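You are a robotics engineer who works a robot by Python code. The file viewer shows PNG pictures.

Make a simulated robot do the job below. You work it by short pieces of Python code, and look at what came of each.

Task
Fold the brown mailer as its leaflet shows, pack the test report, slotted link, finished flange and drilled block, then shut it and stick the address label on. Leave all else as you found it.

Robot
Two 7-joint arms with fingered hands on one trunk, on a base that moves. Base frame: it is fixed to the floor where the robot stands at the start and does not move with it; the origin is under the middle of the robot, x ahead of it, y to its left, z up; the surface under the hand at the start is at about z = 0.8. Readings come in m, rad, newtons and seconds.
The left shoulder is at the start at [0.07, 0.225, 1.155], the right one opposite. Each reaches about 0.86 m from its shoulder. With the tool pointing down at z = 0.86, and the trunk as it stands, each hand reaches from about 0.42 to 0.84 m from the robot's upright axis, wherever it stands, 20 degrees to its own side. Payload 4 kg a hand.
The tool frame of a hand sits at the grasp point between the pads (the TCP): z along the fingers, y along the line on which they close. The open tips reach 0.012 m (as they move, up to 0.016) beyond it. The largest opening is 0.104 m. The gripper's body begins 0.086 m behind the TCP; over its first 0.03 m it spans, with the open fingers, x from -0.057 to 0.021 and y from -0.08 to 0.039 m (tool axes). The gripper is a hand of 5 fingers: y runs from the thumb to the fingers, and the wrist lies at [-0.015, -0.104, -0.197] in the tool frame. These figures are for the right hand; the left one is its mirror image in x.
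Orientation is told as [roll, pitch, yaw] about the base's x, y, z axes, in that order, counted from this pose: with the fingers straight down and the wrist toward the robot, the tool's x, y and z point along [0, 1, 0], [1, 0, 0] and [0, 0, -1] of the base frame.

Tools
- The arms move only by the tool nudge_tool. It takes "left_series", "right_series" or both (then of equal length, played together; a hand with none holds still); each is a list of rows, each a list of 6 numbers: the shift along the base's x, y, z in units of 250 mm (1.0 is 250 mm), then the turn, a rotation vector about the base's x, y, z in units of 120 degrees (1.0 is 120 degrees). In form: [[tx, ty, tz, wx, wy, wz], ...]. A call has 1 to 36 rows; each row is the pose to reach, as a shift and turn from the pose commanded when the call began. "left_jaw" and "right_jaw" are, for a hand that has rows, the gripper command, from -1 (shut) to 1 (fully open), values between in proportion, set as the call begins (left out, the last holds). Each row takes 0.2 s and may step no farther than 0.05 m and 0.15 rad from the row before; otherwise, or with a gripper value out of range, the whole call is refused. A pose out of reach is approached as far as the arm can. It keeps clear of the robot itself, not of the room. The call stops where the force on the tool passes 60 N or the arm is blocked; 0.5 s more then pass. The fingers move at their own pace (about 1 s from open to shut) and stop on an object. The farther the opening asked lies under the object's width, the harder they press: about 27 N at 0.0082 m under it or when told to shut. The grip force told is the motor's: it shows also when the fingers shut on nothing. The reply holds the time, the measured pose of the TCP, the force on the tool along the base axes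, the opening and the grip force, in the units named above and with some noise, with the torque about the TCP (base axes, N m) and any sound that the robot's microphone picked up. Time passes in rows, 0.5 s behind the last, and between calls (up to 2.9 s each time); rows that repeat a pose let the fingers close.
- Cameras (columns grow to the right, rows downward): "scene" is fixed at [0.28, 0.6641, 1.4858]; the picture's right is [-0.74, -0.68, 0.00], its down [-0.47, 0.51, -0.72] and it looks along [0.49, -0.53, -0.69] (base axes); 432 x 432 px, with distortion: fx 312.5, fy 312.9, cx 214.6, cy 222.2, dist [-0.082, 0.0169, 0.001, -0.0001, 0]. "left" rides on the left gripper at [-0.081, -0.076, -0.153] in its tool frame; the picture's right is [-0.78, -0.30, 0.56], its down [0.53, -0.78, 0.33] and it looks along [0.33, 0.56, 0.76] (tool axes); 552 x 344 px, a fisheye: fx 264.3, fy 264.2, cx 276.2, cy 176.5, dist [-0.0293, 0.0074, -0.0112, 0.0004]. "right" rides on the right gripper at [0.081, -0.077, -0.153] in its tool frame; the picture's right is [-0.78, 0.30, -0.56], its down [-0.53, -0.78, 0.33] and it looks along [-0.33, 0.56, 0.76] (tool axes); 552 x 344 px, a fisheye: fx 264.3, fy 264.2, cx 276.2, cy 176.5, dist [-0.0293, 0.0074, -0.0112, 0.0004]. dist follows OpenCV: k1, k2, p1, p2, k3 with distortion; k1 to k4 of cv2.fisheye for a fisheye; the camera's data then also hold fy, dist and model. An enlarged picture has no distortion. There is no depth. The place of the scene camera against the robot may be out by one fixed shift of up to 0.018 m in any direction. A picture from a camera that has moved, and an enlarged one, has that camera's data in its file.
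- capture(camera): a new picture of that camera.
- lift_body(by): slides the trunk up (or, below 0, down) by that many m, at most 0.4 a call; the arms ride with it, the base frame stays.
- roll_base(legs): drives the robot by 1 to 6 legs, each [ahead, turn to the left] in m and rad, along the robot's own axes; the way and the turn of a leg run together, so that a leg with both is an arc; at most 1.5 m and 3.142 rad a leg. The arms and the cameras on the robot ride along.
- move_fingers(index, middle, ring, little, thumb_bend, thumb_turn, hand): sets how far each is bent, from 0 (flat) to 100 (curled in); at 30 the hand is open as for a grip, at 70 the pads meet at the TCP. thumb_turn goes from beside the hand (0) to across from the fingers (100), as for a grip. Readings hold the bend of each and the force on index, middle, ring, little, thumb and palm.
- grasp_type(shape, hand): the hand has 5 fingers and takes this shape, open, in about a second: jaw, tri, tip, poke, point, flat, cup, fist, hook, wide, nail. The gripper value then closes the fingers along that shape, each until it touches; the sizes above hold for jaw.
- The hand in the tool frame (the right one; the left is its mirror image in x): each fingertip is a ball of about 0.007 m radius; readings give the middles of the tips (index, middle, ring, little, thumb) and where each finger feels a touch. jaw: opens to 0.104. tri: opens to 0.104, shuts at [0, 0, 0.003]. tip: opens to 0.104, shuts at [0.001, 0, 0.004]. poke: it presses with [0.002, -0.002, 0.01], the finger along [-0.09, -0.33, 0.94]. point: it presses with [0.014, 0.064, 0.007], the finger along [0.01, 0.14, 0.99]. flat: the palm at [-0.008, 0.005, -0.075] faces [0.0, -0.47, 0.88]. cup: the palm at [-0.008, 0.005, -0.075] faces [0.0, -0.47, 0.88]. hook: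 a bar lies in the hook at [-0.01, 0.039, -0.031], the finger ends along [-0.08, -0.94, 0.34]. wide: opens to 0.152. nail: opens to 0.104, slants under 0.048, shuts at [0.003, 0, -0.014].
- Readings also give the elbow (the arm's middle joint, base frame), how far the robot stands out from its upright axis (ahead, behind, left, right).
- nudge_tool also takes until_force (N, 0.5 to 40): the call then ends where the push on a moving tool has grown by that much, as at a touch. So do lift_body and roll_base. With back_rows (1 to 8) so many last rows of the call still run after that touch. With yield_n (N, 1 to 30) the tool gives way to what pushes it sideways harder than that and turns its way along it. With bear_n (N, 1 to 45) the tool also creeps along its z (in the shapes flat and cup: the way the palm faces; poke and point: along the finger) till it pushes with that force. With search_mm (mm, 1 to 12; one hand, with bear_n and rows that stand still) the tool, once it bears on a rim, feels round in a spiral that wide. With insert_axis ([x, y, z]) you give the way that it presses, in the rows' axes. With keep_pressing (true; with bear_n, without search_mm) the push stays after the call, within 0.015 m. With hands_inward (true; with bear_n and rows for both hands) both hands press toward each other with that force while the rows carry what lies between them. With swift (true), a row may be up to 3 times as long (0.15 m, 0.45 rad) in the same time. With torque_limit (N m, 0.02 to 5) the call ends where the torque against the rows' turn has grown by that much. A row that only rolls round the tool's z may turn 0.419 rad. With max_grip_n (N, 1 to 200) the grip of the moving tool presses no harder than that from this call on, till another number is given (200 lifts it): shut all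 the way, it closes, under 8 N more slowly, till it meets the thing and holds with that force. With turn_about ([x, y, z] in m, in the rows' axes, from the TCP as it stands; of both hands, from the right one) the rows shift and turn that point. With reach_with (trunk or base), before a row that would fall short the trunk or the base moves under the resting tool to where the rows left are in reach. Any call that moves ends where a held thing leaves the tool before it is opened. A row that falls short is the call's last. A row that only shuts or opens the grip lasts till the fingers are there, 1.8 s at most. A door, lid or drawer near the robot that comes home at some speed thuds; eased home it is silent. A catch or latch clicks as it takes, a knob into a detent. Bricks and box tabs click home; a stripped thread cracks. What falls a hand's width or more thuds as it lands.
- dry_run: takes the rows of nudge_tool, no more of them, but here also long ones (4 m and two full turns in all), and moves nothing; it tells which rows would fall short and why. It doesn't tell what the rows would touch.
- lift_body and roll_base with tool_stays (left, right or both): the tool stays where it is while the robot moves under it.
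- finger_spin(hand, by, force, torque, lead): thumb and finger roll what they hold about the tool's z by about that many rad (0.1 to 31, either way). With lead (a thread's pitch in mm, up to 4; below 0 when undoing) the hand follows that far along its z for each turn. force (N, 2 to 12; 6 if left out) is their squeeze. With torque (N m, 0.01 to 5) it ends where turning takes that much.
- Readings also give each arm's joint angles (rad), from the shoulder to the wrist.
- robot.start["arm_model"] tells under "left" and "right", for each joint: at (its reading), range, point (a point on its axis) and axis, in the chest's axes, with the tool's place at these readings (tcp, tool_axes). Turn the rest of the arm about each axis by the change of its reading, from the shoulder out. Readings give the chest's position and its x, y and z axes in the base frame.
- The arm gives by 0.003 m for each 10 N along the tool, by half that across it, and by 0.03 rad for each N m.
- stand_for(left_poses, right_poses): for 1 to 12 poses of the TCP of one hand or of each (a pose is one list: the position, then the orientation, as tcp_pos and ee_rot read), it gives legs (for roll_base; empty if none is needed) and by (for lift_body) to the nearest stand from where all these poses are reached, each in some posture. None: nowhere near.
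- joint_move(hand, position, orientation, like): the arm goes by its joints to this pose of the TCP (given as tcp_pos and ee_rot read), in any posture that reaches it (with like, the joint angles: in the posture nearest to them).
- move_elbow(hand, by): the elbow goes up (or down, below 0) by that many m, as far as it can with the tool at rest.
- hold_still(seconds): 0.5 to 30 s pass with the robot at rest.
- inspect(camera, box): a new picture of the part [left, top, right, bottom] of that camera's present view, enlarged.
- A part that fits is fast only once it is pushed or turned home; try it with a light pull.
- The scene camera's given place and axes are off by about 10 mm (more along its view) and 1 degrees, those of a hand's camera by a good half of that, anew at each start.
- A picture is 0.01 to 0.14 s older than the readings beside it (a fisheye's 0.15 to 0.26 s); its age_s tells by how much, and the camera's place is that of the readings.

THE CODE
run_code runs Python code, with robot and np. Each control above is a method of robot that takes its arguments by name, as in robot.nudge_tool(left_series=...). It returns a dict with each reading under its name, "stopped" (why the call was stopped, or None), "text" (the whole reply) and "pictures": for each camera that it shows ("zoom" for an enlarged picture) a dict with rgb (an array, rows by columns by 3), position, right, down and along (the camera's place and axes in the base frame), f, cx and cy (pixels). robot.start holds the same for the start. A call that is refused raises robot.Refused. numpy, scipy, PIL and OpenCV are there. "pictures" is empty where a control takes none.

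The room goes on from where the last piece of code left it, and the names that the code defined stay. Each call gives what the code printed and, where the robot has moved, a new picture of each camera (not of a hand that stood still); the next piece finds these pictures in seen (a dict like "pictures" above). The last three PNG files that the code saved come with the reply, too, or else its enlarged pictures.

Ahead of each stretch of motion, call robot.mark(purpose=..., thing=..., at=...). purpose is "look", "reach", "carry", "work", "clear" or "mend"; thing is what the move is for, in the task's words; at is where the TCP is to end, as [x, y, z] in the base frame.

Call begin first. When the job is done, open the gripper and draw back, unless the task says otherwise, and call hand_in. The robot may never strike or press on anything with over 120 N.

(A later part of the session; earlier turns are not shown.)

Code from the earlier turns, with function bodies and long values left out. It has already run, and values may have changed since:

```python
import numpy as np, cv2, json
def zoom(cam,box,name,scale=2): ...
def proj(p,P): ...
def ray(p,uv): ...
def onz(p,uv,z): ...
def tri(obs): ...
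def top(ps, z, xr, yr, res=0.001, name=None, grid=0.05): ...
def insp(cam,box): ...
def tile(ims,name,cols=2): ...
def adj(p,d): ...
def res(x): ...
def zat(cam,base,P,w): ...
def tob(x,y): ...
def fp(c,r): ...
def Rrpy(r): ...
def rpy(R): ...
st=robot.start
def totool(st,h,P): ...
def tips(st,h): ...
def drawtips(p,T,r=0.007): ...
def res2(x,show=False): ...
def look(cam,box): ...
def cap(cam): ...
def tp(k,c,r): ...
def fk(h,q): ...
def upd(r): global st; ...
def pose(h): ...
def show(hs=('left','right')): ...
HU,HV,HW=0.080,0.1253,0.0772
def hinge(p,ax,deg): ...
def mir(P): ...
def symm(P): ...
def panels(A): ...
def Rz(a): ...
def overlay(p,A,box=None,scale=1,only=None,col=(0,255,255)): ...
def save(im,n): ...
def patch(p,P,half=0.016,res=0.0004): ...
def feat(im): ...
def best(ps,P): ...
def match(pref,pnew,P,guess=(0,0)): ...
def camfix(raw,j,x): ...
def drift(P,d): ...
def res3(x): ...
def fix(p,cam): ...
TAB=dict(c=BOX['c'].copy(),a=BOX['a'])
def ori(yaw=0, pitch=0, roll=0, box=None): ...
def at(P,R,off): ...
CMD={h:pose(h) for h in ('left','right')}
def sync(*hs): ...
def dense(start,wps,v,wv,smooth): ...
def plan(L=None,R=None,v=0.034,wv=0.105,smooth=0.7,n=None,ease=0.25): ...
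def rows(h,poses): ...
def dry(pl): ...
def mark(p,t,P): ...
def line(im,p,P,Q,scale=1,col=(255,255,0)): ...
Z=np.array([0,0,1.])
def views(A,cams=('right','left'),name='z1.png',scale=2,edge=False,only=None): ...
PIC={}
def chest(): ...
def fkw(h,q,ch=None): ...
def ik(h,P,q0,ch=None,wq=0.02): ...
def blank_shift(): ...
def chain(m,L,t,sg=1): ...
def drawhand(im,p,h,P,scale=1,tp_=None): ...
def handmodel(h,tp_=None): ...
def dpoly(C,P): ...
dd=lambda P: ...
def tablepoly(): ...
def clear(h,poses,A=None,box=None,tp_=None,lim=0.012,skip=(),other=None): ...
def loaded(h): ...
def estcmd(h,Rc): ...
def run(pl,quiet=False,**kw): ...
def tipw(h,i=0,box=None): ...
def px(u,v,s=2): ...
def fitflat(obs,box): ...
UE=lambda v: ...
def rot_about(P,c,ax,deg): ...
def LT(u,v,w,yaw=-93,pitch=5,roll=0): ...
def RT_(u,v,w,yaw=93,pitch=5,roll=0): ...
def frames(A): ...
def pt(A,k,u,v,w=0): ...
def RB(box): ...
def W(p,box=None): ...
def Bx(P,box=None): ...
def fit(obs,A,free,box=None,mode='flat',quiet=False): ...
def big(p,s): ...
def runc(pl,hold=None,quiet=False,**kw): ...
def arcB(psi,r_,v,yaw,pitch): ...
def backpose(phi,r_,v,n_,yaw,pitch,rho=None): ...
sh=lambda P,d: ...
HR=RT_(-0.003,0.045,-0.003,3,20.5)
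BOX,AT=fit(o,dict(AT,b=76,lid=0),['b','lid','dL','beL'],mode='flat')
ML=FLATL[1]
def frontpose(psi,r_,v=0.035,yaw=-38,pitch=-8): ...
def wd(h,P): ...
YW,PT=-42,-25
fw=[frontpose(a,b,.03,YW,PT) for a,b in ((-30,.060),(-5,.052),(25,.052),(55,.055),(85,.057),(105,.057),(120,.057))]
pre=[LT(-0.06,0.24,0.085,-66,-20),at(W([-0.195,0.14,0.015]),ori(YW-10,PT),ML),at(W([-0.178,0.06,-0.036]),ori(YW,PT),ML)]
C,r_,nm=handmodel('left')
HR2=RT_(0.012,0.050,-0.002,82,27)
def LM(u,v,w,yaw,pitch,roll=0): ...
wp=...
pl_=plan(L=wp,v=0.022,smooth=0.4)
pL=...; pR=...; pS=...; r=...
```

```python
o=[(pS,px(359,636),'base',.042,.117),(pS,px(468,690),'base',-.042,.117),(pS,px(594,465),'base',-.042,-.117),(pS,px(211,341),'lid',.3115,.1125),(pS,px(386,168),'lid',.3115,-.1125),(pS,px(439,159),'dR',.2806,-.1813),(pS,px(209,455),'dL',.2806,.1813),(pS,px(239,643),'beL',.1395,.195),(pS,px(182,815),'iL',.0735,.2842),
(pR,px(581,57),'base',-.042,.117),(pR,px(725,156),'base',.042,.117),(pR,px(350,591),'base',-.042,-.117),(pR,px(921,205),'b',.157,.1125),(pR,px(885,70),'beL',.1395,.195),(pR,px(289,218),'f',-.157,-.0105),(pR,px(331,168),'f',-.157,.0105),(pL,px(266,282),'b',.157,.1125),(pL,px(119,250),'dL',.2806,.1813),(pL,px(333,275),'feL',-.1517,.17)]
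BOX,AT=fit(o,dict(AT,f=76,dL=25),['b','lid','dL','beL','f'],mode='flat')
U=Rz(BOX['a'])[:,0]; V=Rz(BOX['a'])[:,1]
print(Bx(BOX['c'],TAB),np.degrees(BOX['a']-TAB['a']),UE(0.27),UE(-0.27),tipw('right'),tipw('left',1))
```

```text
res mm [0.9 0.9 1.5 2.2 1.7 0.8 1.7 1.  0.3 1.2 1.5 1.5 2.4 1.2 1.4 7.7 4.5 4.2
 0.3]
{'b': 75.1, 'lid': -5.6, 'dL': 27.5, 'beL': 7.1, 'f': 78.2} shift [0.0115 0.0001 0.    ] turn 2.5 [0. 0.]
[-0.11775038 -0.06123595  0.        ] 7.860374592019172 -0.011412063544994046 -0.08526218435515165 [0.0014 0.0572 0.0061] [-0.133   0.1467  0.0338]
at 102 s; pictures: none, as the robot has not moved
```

```python
def earang(h,P,which,A,sg=1):
    C,r_,nm=handmodel(h); Q=Bx(P[0]+C@P[1].T); T=np.linalg.inv(frames(A)[which]); Q=Q@T[:3,:3].T+T[:3,3]
    rr=np.abs(Q[:,0])-HU if False else (Q[:,0]*(1 if which=='b' else -1)-HU); s_=sg*Q[:,1]-0.121; n_=Q[:,2]; d=np.hypot(s_,n_)
    m=(rr>0)&(rr<0.074)&(d<0.076)&(np.arctan2(n_,s_)>-2)
    if not m.any(): return None
    ang=np.degrees(np.arctan2(n_,s_)+np.arcsin(np.clip(r_/d,0,1))); j=np.where(m)[0][ang[m].argmax()]
    return int(round(ang[j])),nm[j],round(float(d[j]),3),round(float(rr[j]),3)
fe=[LM(-0.112,0.150,0.038,-64,-17),LM(-0.085,0.155,0.038,-72,-16),LM(-0.060,0.148,0.038,-82,-16),LM(-0.042,0.126,0.038,-92,-16),LM(-0.040,0.103,0.038,-98,-16)]
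Af=dict(AT,f=84)
for P in fe: 
    e=earang('left',P,'f',Af); print(e,clear('left',[P],dict(Af,feL=e[0] if e else 0),skip=('feL',),other=[pose('right')]))
mid=[LM(-0.030,0.150,0.040,-94,-16),LM(0.02,0.205,0.040,-90,-16),LM(0.09,0.222,0.040,-88,-15),LM(0.135,0.205,0.040,-88,-15),LM(0.140,0.172,0.038,-90,-15)]
for P in mid: print('mid',clear('left',[P],dict(AT,feL=72),other=[pose('right')]))
be=[LM(0.105,0.160,0.038,-94,-16),LM(0.075,0.150,0.038,-94,-16),LM(0.050,0.135,0.038,-90,-16),LM(0.038,0.118,0.038,-85,-16),LM(0.038,0.103,0.038,-80,-16)]
Ab=dict(AT,b=81,feL=72)
for P in be: 
    e=earang('left',P,'b',Ab); print(e,clear('left',[P],dict(Ab,beL=e[0] if e else 0),skip=('beL',),other=[pose('right')]))
dry(plan(L=fe+mid+be,v=0.025))
```

```text
(-7, 'ring3', 0.047, 0.041) {}
(27, 'ring3', 0.051, 0.038) {}
(56, 'ring3', 0.058, 0.035) {}
(91, 'middle3', 0.042, 0.028) {}
(120, 'middle3', 0.046, 0.028) {}
mid {'feL': (np.float64(4.4), 'middle3', 0)}
mid {}
mid {}
mid {}
mid {}
(12, 'index3', 0.053, 0.035) {}
(45, 'index3', 0.055, 0.03) {}
(77, 'middle3', 0.038, 0.027) {}
(101, 'middle3', 0.047, 0.025) {}
(118, 'middle3', 0.05, 0.025) {'feL': (np.float64(-1.5), 'thumb3', 0)}
DRY every row is in reach
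left fingertips at the last pose, as now bent (base frame): [[0.536, 0.293, 0.839], [0.562, 0.292, 0.836], [0.58, 0.307, 0.843], [0.59, 0.34, 0.845], [0.493, 0.322, 0.854]]
at 102 s; pictures: scene
```

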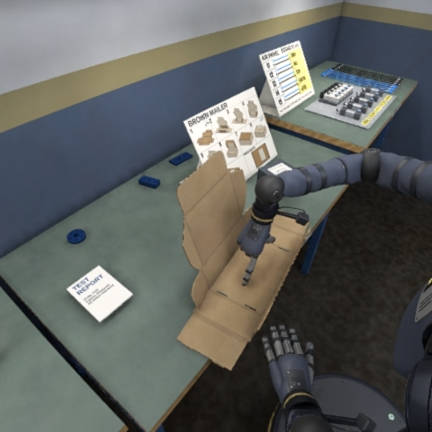

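```python
fe=[LM(-0.110,0.150,0.041,-64,-17),LM(-0.085,0.156,0.041,-72,-16),LM(-0.058,0.149,0.041,-82,-16),LM(-0.039,0.126,0.041,-92,-16),LM(-0.037,0.098,0.041,-98,-16)]
mid=[LM(-0.030,0.155,0.041,-94,-16),LM(0.02,0.205,0.041,-90,-16),LM(0.09,0.222,0.041,-88,-15),LM(0.137,0.207,0.041,-88,-15),LM(0.140,0.172,0.040,-90,-15)]
be=[LM(0.105,0.162,0.040,-94,-16),LM(0.075,0.153,0.040,-94,-16),LM(0.050,0.137,0.040,-91,-16),LM(0.039,0.118,0.040,-88,-16),LM(0.040,0.098,0.040,-85,-16)]
mark('work','left ears of the mailer',fe[-1][0])
r=runc(plan(L=fe,v=0.018,smooth=0.3),hold={'right':HR2},quiet=True); print(st['left_finger forces'],st['right_finger forces'],Bx(tips(st,'left'))[1].round(3))
p1=cap('right')
mark('work','left ears of the mailer',be[-1][0])
pa=plan(L=mid,v=0.028,smooth=0.4,ease=0.1); c=CMD['left']; CMD['left']=mid[-1]; pb=plan(L=be,v=0.018,smooth=0.3,ease=0.1); CMD['left']=c
r=runc({'left':pa['left']+pb['left']},hold={'right':HR2}); print(Bx(tips(st,'left'))[1].round(3))
pR=cap('right')
tile([overlay(p1,dict(AT,feL=120),scale=2),overlay(pR,dict(AT,feL=72,beL=120),scale=2)],'y1.png',1)
```

```text
left off by [-0.0006 -0.0013  0.0031] 0.008
right off by [0.0007 0.0035 0.0033] 0.029
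[0.0, 0.8, 0.1, 0.0, 0.0, 0.0] [10.1, 0.0, 0.0, 0.0, 0.0, 0.1] [-0.038  0.096  0.043]
right off by [-0.0014  0.0046  0.0036] 0.035
t 109.5 stopped None
left [0.5241, 0.3747, 0.7955] [  0.2 -15.9 -72.5] F [-1.3, 1.9, -0.2] T [-0.12, -0.08, 0.05] ff [0.0, 0.0, 1.5, 0.0, 0.0, 0.0] op 0.0 q [0.473, 0.871, -0.723, 1.78, 1.642, -0.92, -0.935]
right [0.5537, 0.1409, 0.8246] [ 0.  25.  92.5] F [-0.3, 1.7, 11.3] T [1.18, 0.21, 0.02] ff [11.2, 0.0, 0.0, 0.1, 0.0, 0.0] op 0.1427 q [1.222, 0.49, -1.422, 1.62, 1.36, -1.377, -0.475]
[0.037 0.096 0.043]
at 110 s; pictures: scene, left, y1.png
```

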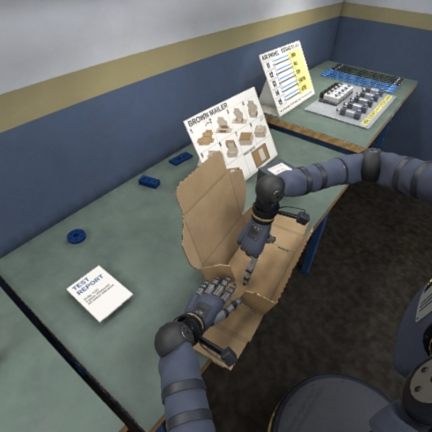

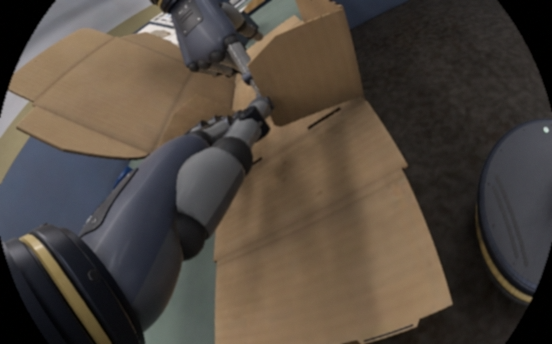

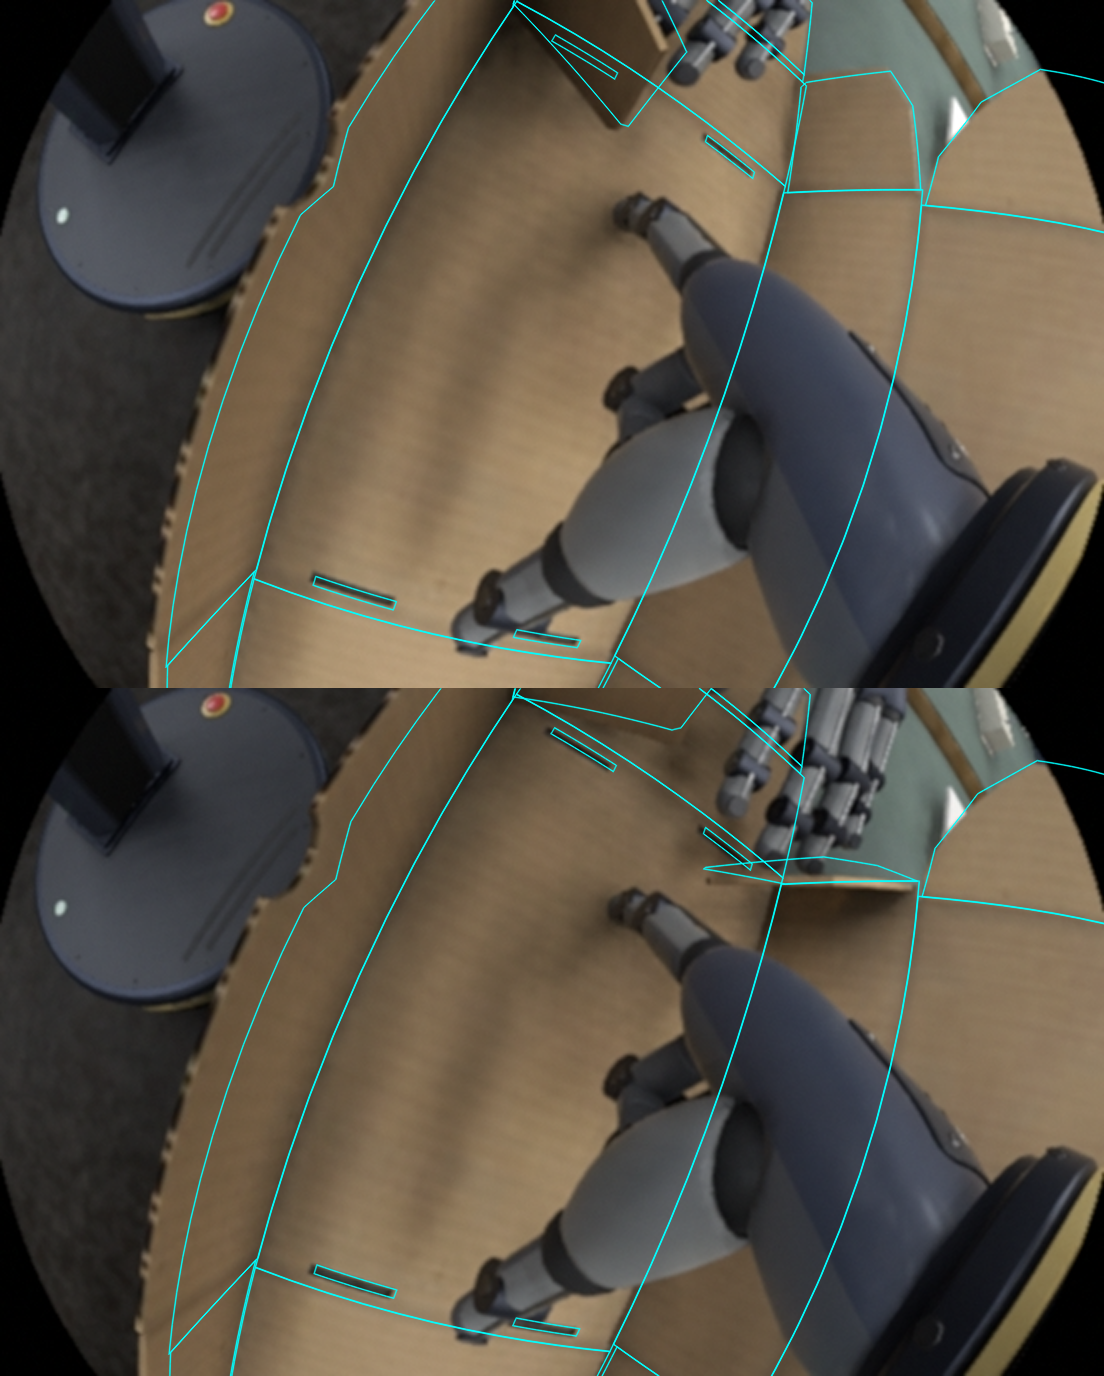

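```python
AT=dict(AT,f=71,b=73,feL=70,beL=72)
def sideang(h,P,sg=1,rmax=0.158):
    C,r_,nm=handmodel(h); Q=Bx(P[0]+C@P[1].T); s_=sg*Q[:,1]-HV; d=np.hypot(s_,Q[:,2]); m=(np.abs(Q[:,0])<0.077)&(d<rmax)
    if not m.any(): return None
    ang=np.degrees(np.arctan2(Q[:,2],s_)+np.arcsin(np.clip(r_/d,0,1))); j=np.where(m)[0][ang[m].argmax()]
    return int(round(ang[j])),nm[j],round(float(d[j]),3),round(float(Q[j,0]),3)
def sidepose(psi,r_,u,yaw,pitch=-25): return LM(u,HV+r_*np.cos(np.radians(psi)),r_*np.sin(np.radians(psi)),yaw,pitch)
out=[LM(0.036,0.17,0.043,-82,-16),LM(0.0,0.27,0.042,-70,-18),LM(-0.064,0.318,0.025,-58,-23),LM(-0.066,0.312,-0.030,-56,-25),LM(-0.054,0.255,-0.033,-56,-25)]
up_=[sidepose(0,.125,-0.052,-57),sidepose(20,.122,-0.047,-62),sidepose(40,.116,-0.030,-72),sidepose(60,.108,-0.012,-82),sidepose(78,.102,-0.003,-88),sidepose(92,.098,0.0,-90)]
pa=plan(L=out,v=0.03,smooth=0.35)
print(clear('left',pa['left'][2:],AT))
for P in up_:
    e=sideang('left',P); print(e,clear('left',[P],dict(AT,oL=e[0]),skip=('oL','iL','sL'),other=[pose('right')]))
r=dry(plan(L=out+up_,v=0.03))
```

```text
{}
(8, 'middle2', 0.156, -0.075) {'table': (np.float64(11.6), 'ring3', 0)}
(24, 'middle3', 0.121, -0.048) {}
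(44, 'middle3', 0.115, -0.031) {}
(65, 'middle3', 0.108, -0.014) {}
(83, 'middle3', 0.103, -0.005) {}
(97, 'middle3', 0.099, -0.002) {}
DRY every row is in reach
left fingertips at the last pose, as now bent (base frame): [[0.497, 0.308, 0.897], [0.521, 0.3, 0.902], [0.541, 0.315, 0.9], [0.556, 0.344, 0.901], [0.458, 0.345, 0.905]]
at 110 s; pictures: scene
```

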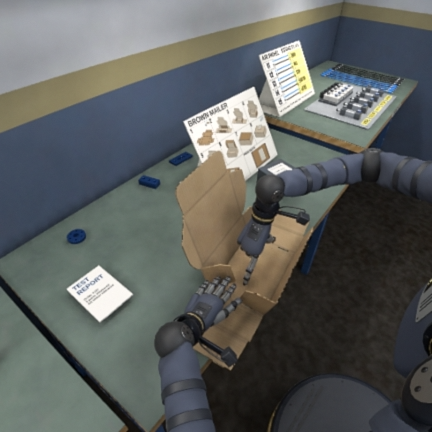

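```python
mark('reach','left side wall of the mailer',out[-1][0])
r=runc(pa,hold={'right':HR2}); print(tipw('left',1))
pS=look('scene',[160,200,330,370]); pR=cap('right'); pL=cap('left')
save(overlay(pS,AT,scale=2),'z1.png'); tile([overlay(pR,AT,scale=2),overlay(pL,AT,scale=2)],'z2.png',1)
```

```text
right off by [-0.0007  0.0038  0.004 ] 0.03
t 113.3 stopped None
left [0.3672, 0.4708, 0.7062] [  0.  -24.7 -43.5] F [-0.1, 0.1, 0.3] T [0.0, -0.01, 0.0] ff [0.0, 0.0, 0.0, 0.0, 0.1, 0.1] op 0.0 q [-0.709, 0.956, -0.08, 1.99, 2.126, -0.325, -1.609]
right [0.5544, 0.1401, 0.825] [ 0.  25.3 92.5] F [0.1, -0.4, 10.6] T [1.06, 0.18, 0.03] ff [10.1, 0.0, 0.0, 0.0, 0.0, 0.1] op 0.1451 q [1.222, 0.492, -1.424, 1.618, 1.358, -1.381, -0.476]
[-0.0563  0.2526 -0.0362]
at 113 s; pictures: scene, left, z1.png, z2.png
```

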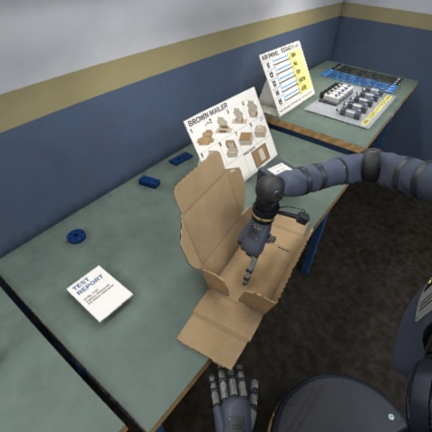

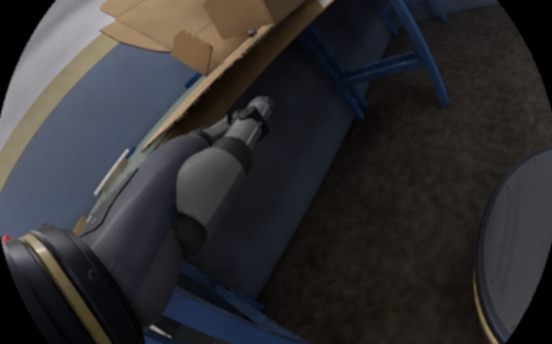

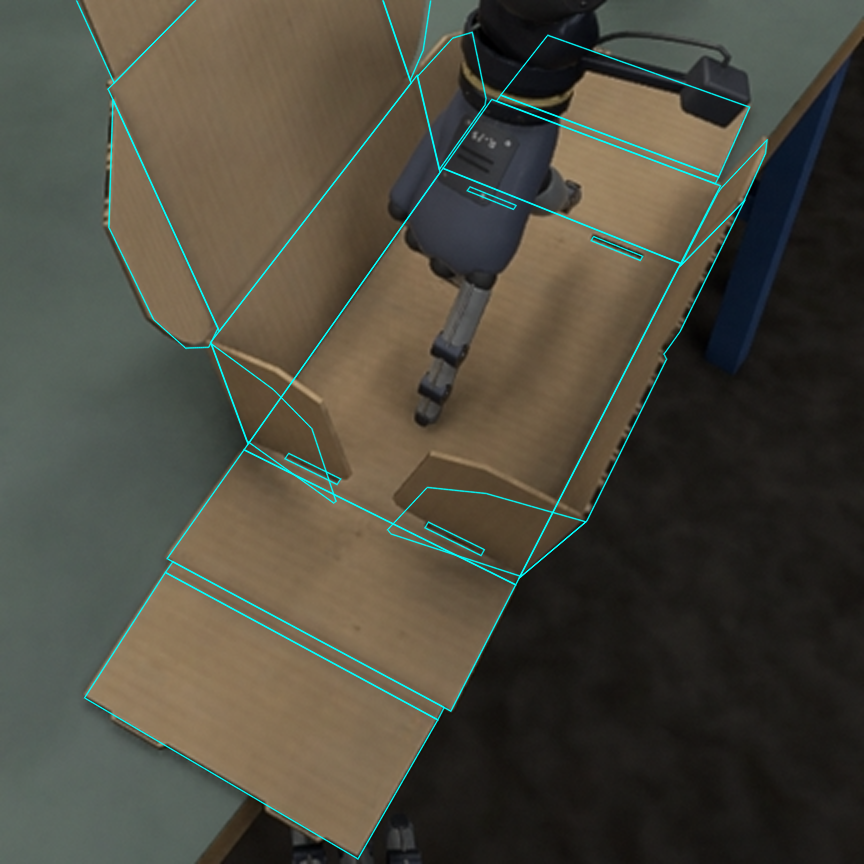

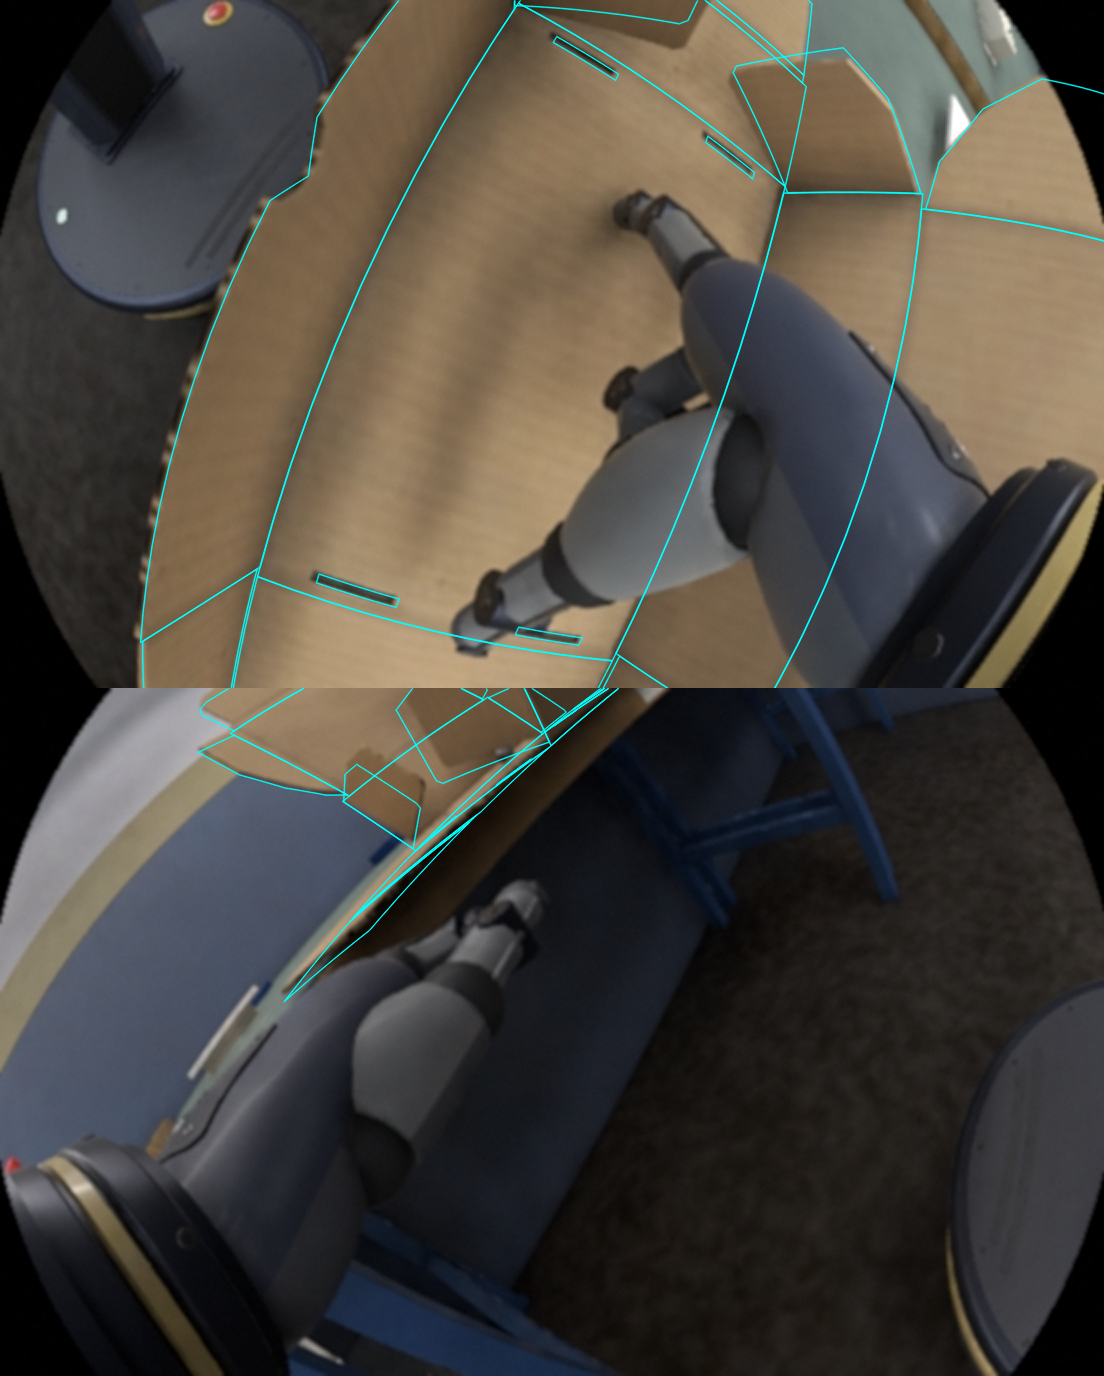

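```python
AT=dict(AT,feL=85,beL=84)
mark('work','left side wall of the mailer',up_[-1][0])
r=runc(plan(L=up_,v=0.02,smooth=0.4),hold={'right':HR2}); print(Bx(tips(st,'left')).round(3),r.get('left_touch'))
pS=look('scene',[160,200,330,370]); pR=cap('right'); pL=cap('left')
A_=dict(AT,oL=93,iL=5,feL=90,beL=90)
save(overlay(pS,A_,scale=2),'z1.png'); tile([overlay(pR,A_,scale=2),overlay(pL,A_,scale=2)],'z2.png',1)
```

```text
left off by [-0.0009  0.0001  0.0029] 0.006
right off by [0.0006 0.0036 0.0056] 0.034
t 116.2 stopped None
left [0.4898, 0.3851, 0.8395] [  0.3 -24.9 -77.6] F [-0.8, 3.4, 0.4] T [-0.29, -0.07, 0.01] ff [0.0, 2.2, 0.0, 0.0, 0.1, 0.1] op 0.0 q [0.333, 0.958, -0.553, 1.864, 1.908, -0.962, -1.14]
right [0.5557, 0.1399, 0.8266] [ 0.  25.1 92.5] F [-0.7, -2.4, 11.8] T [1.04, 0.19, 0.07] ff [11.0, 0.0, 0.0, 0.1, 0.0, 0.0] op 0.1436 q [1.222, 0.494, -1.422, 1.62, 1.36, -1.379, -0.476]
[[-0.024  0.133  0.095]
 [-0.002  0.12   0.108]
 [ 0.02   0.131  0.101]
 [ 0.041  0.157  0.099]
 [-0.054  0.179  0.104]] [None, [0.0088, 0.118, -0.0235], None, None, None]
at 117 s; pictures: scene, left, z1.png, z2.png
```

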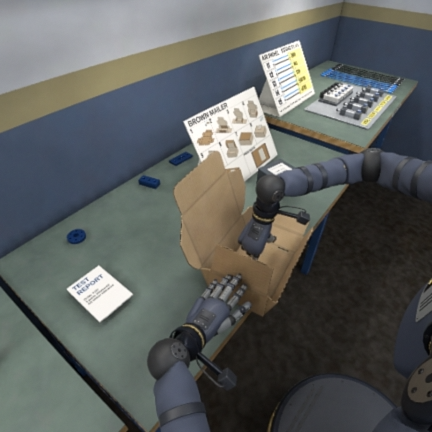

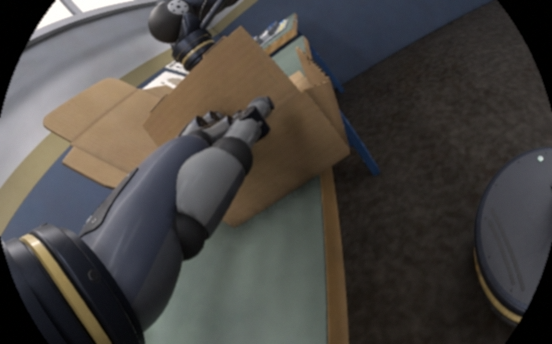

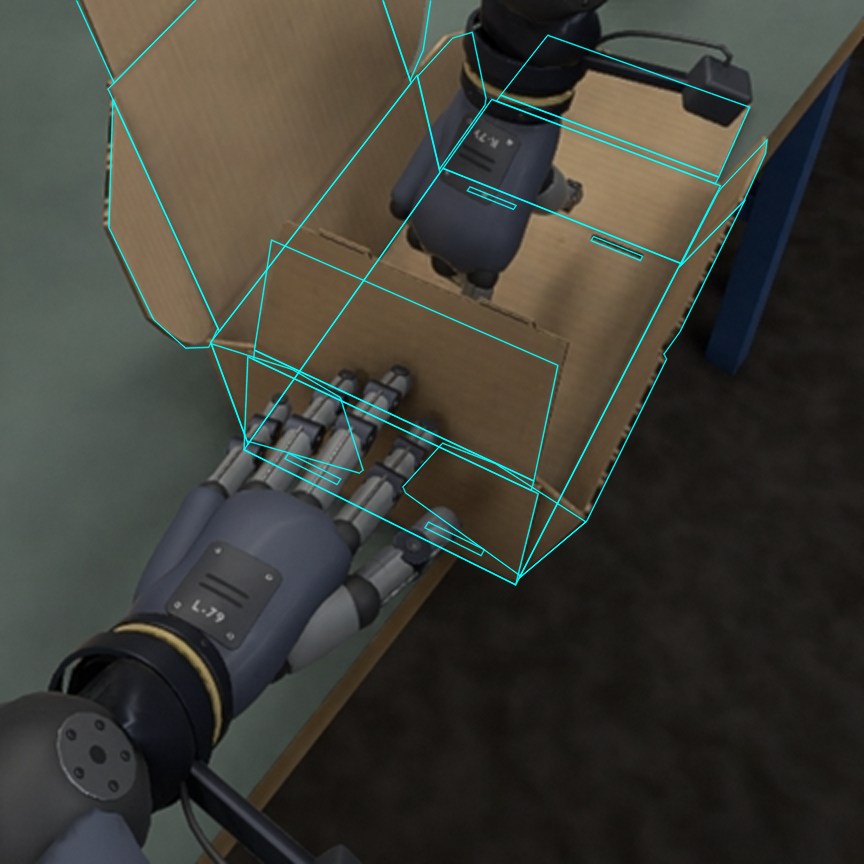

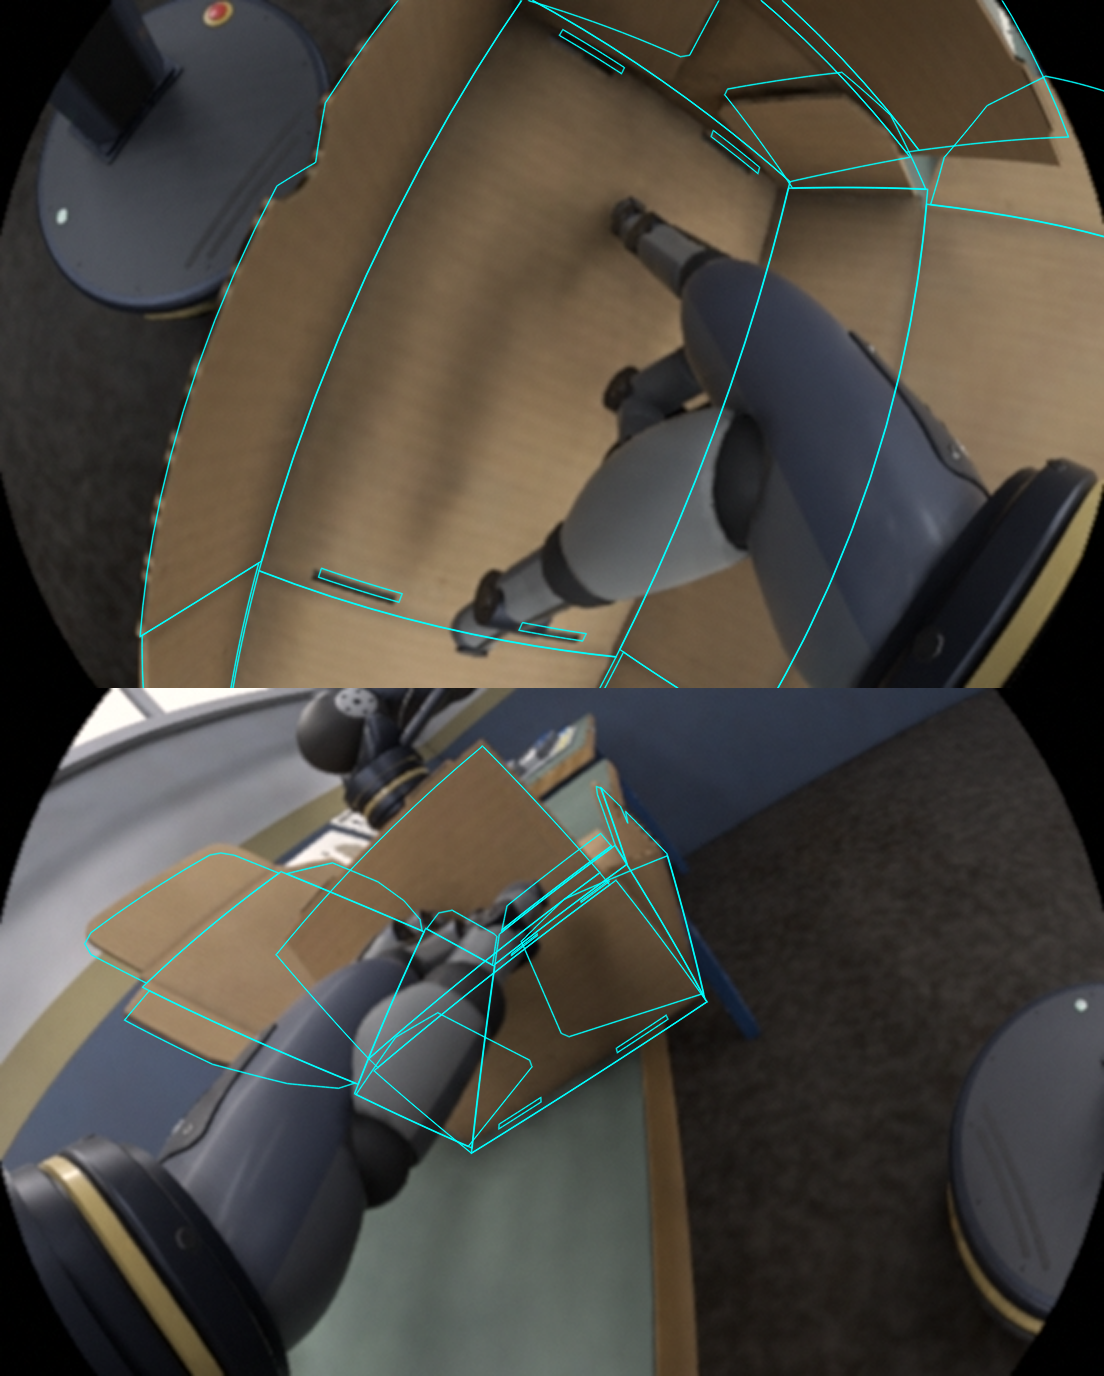

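```python
wp=[LM(0.002,0.150,0.140,-90,-10)]
mark('reach','left side wall of the mailer',wp[0][0])
r=runc(plan(L=wp,v=0.018),hold={'right':HR2},quiet=True)
r=upd(robot.grasp_type(shape='jaw',hand='left')); print(st['left_bend'],st['left_finger forces'],st['right_finger forces'])
def JL(v,w,pitch,y_,u=-0.008,yaw=-90): return at(W([u,v,w]),ori(yaw,pitch),[0,y_,0.005])
HR3=RT_(0.0,-0.025,-0.002,86,27)
Ls=JL(0.200,0.118,-14,0.037)
pl_=plan(L=[Ls],R=[sh(HR2,Z*0.018),RT_(0.0,-0.025,0.018,86,27),RT_(0.0,-0.025,0.008,86,27),HR3],v=0.022,smooth=0.3)
print(clear('right',pl_['right'][2:],dict(AT,oL=65)))
r=runc(pl_,left_jaw=0.15); print(st['left_fingertips'],Bx(tips(st,'left')).round(3),tipw('right'))
pS=look('scene',[160,200,330,370]); pR=cap('right'); pL=cap('left')
A_=dict(AT,oL=65,iL=3)
save(overlay(pS,A_,scale=2),'z1.png'); tile([overlay(pR,A_,scale=2),overlay(pL,A_,scale=2)],'z2.png',1)
```

```text
right off by [0.0006 0.0034 0.0026] 0.024
[31.0, 29.0, 26.0, 26.0, 32.0, 89.0] [0.0, 0.1, 0.0, 0.0, 0.0, 0.1] [8.1, 0.1, 0.0, 0.0, 0.0, 0.1]
{'table': (np.float64(-4.7), 'index3', 3), 'base': (np.float64(-6.3), 'index3', 3)}
right off by [0.001  0.0012 0.0045] 0.033
t 121.5 stopped None
left [0.4894, 0.4126, 0.9173] [  0.  -13.6 -77.3] F [0.6, 0.7, 0.4] T [0.01, 0.04, 0.02] ff [0.0, 0.2, 0.0, 0.0, 0.0, 0.0] op 0.0603 q [0.578, 1.068, -0.576, 1.984, 1.822, -1.138, -0.812]
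right [0.5807, 0.0663, 0.8255] [-0.2 25.2 99. ] F [0.1, -4.5, 12.5] T [1.12, 0.37, 0.09] ff [12.5, 0.0, 0.1, 0.0, 0.0, 0.1] op 0.1437 q [1.23, 0.634, -1.412, 1.583, 1.44, -1.377, -0.77]
[[-0.0063, 0.0364, 0.0038], [0.0109, 0.0369, 0.0043], [0.0282, 0.0382, -0.0003], [0.0425, 0.0392, -0.0115], [0.0002, -0.0366, 0.0034]] [[-0.013  0.2    0.121]
 [ 0.004  0.199  0.12 ]
 [ 0.022  0.199  0.125]
 [ 0.036  0.201  0.136]
 [-0.006  0.271  0.104]] [ 0.001  -0.0225  0.0053]
at 122 s; pictures: scene, right, left, z1.png, z2.png
```

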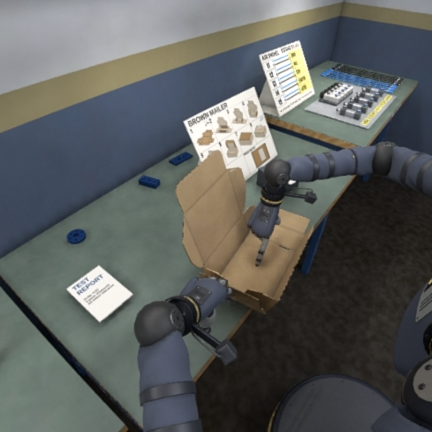

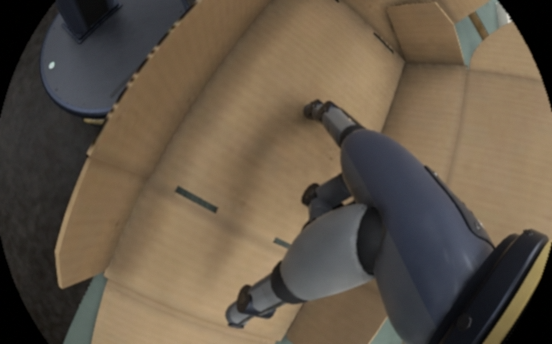

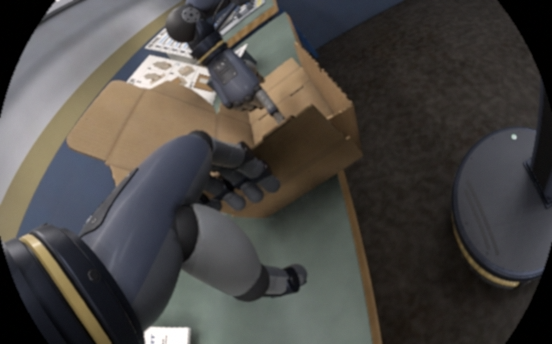

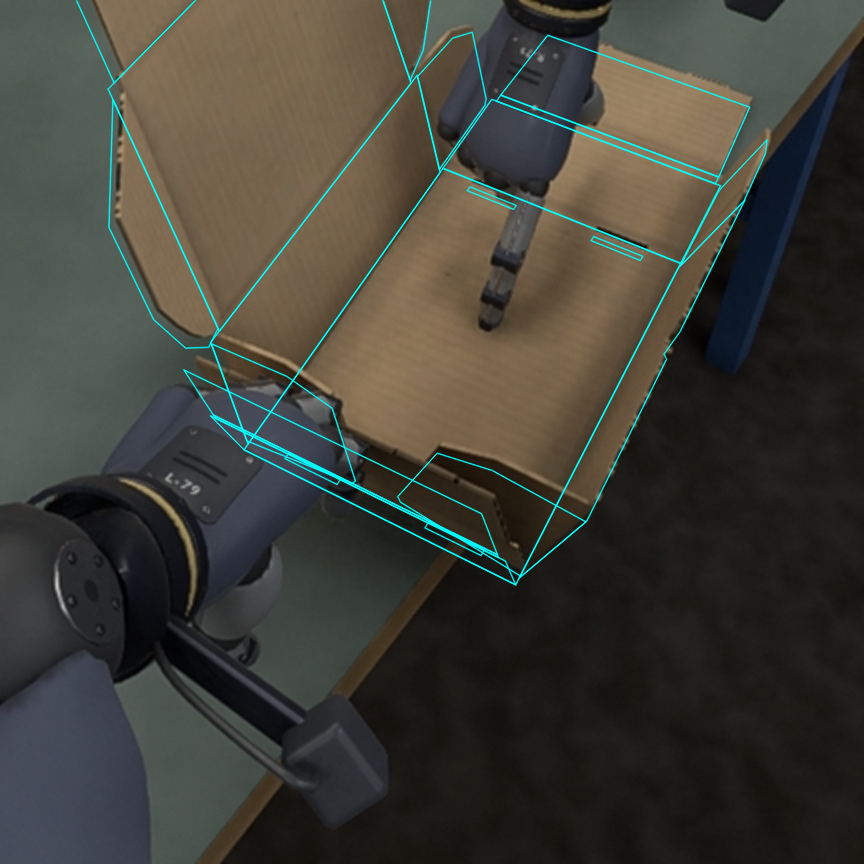

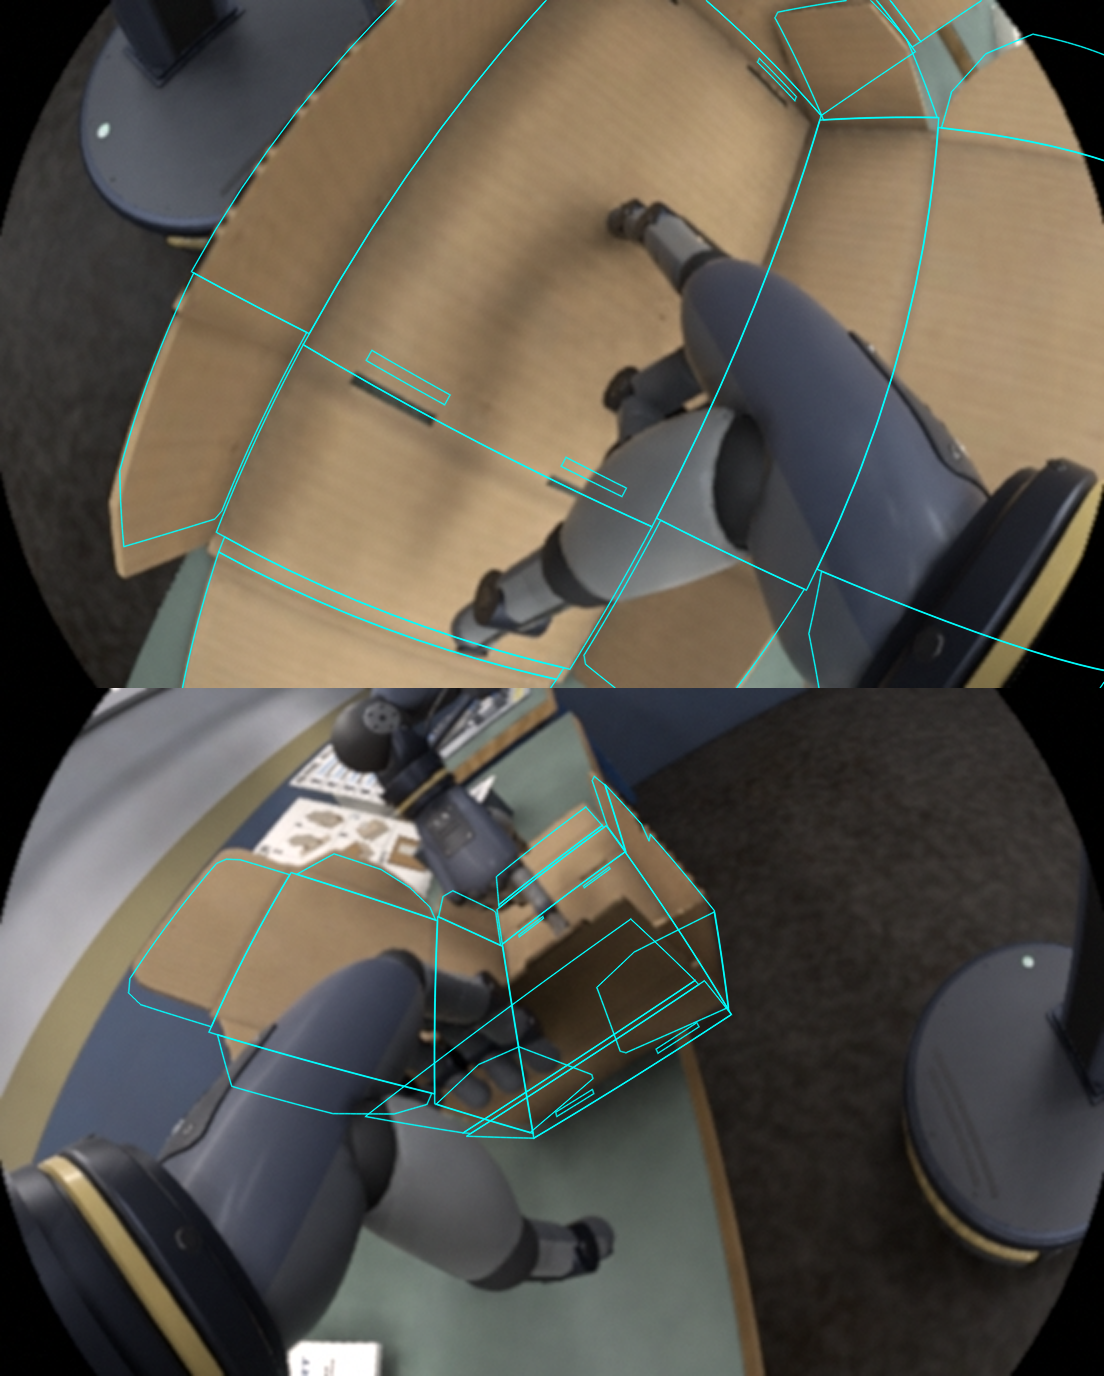

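```python
show()
print(st['left_fingertips'],st['right_fingertips'])
print(st['text'])
AT.update(oL=67)
views(AT,('scene','right'),edge=True)
```

```text
t 121.5 stopped None
left [0.4894, 0.4126, 0.9173] [  0.  -13.6 -77.3] F [0.6, 0.7, 0.4] T [0.01, 0.04, 0.02] ff [0.0, 0.2, 0.0, 0.0, 0.0, 0.0] op 0.0603 q [0.578, 1.068, -0.576, 1.984, 1.822, -1.138, -0.812]
right [0.5807, 0.0663, 0.8255] [-0.2 25.2 99. ] F [0.1, -4.5, 12.5] T [1.12, 0.37, 0.09] ff [12.5, 0.0, 0.1, 0.0, 0.0, 0.1] op 0.1437 q [1.23, 0.634, -1.412, 1.583, 1.44, -1.377, -0.77]
[[-0.0063, 0.0364, 0.0038], [0.0109, 0.0369, 0.0043], [0.0282, 0.0382, -0.0003], [0.0425, 0.0392, -0.0115], [0.0002, -0.0366, 0.0034]] [[0.0117, 0.0971, -0.0251], [-0.0099, -0.0065, -0.058], [-0.025, -0.0083, -0.063], [-0.0358, -0.0085, -0.067], [-0.0018, -0.0593, 0.0007]]
time: 121.5
left_tcp_pos: [0.4894, 0.4126, 0.9173]
left_ee_rot: [0.0, -0.237, -1.35]
left_ft_force: [0.6, 0.7, 0.4]
left_ft_torque: [0.01, 0.04, 0.02]
left_opening: 0.0603
left_gripper_force: 0.0
left_shape: jaw
left_bend: [47.0, 47.0, 47.0, 47.0, 47.0, 100.0]
left_finger forces: [0.0, 0.2, 0.0, 0.0, 0.0, 0.0]
left_fingertips: [[-0.0063, 0.0364, 0.0038], [0.0109, 0.0369, 0.0043], [0.0282, 0.0382, -0.0003], [0.0425, 0.0392, -0.0115], [0.0002, -0.0366, 0.0034]]
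left_joint angles: [0.578, 1.068, -0.576, 1.984, 1.822, -1.138, -0.812]
left_elbow: [0.2128, 0.7173, 1.0233]
right_tcp_pos: [0.5807, 0.0663, 0.8255]
right_ee_rot: [-0.004, 0.439, 1.728]
right_ft_force: [0.1, -4.5, 12.5]
right_ft_torque: [1.12, 0.37, 0.09]
right_opening: 0.1437
right_gripper_force: 6.2
right_shape: fingers
right_bend: [0.0, 100.0, 100.0, 100.0, 14.0, 97.0]
right_finger forces: [12.5, 0.0, 0.1, 0.0, 0.0, 0.1]
right_fingertips: [[0.0117, 0.0971, -0.0251], [-0.0099, -0.0065, -0.058], [-0.025, -0.0083, -0.063], [-0.0358, -0.0085, -0.067], [-0.0018, -0.0593, 0.0007]]
right_touch: [[0.0143, 0.1007, -0.023], -, -, -, -]
right_joint angles: [1.23, 0.634, -1.412, 1.583, 1.44, -1.377, -0.77]
right_elbow: [0.4071, -0.1894, 1.0678]
left joints allow a turn about the tool's z of: [2.793, -2.967]
right joints allow a turn about the tool's z of: [2.094, -2.443]
trunk travel left (down, up): [-0.651, 0.289]
robot x, y, heading: [0.0563, 0.2031, 0.047]
stands out: [0.584, 0.27, 0.589, 0.477]
chest position: [0.0571, 0.2022, 1.1564]
chest axes: [[0.9991, 0.0435, 0.001], [-0.0435, 0.9991, 0.0005], [-0.001, -0.0005, 1.0]]
at 122 s; pictures: z1.png
```

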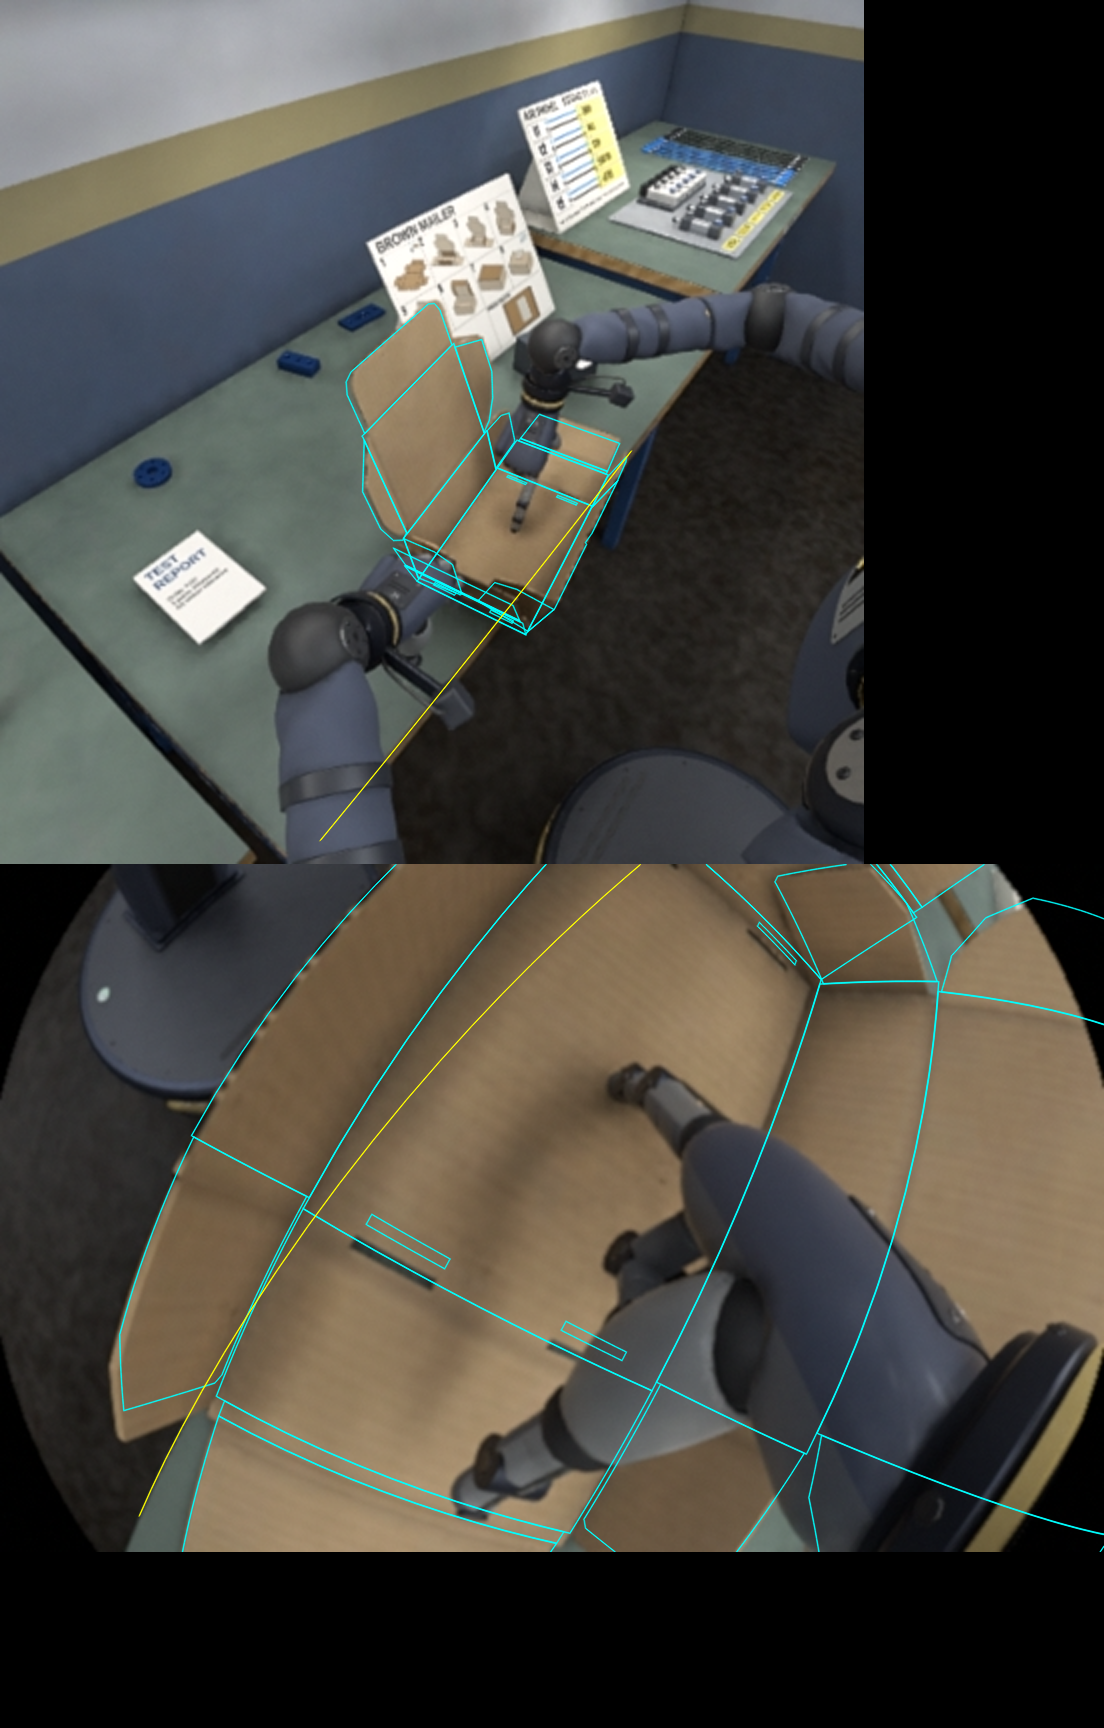

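```python
pR=PIC['right']; pS=PIC['scene']
obs=[(pR,px(392,399),'base',-0.042,-0.117),(pR,px(767,86),'base',0.042,0.117)]
b,a=fit(obs,AT,[],mode='flat')
BOX_old=BOX; BOX=b
U=RB(BOX)[:,0]; V=RB(BOX)[:,1]
views(AT,('left','right'),edge=True)
print(Bx(tips(st,'left')).round(4)); print(Bx(tips(st,'right')).round(4))
print([round(UE(v),3) for v in (0.27,0,-0.27)])
```

```text
res mm [0.8 1.4]
{'b': 73.0, 'lid': -5.6, 'dL': 27.5, 'beL': 84.0, 'f': 71.0, 'feL': 85.0, 'oL': 67.0} shift [-0.0025 -0.0097  0.    ] turn 0.4 [0. 0.]
[[-0.0089  0.2098  0.1206]
 [ 0.0083  0.2091  0.1202]
 [ 0.0256  0.2087  0.125 ]
 [ 0.04    0.2103  0.1361]
 [-0.0018  0.2808  0.1038]]
[[ 0.0035 -0.0128  0.0053]
 [ 0.0192 -0.0939  0.0792]
 [ 0.0343 -0.0945  0.0845]
 [ 0.0451 -0.0937  0.0883]
 [ 0.0062 -0.1659  0.0485]]
[np.float64(-0.006), np.float64(-0.045), np.float64(-0.084)]
at 122 s; pictures: z1.png
```

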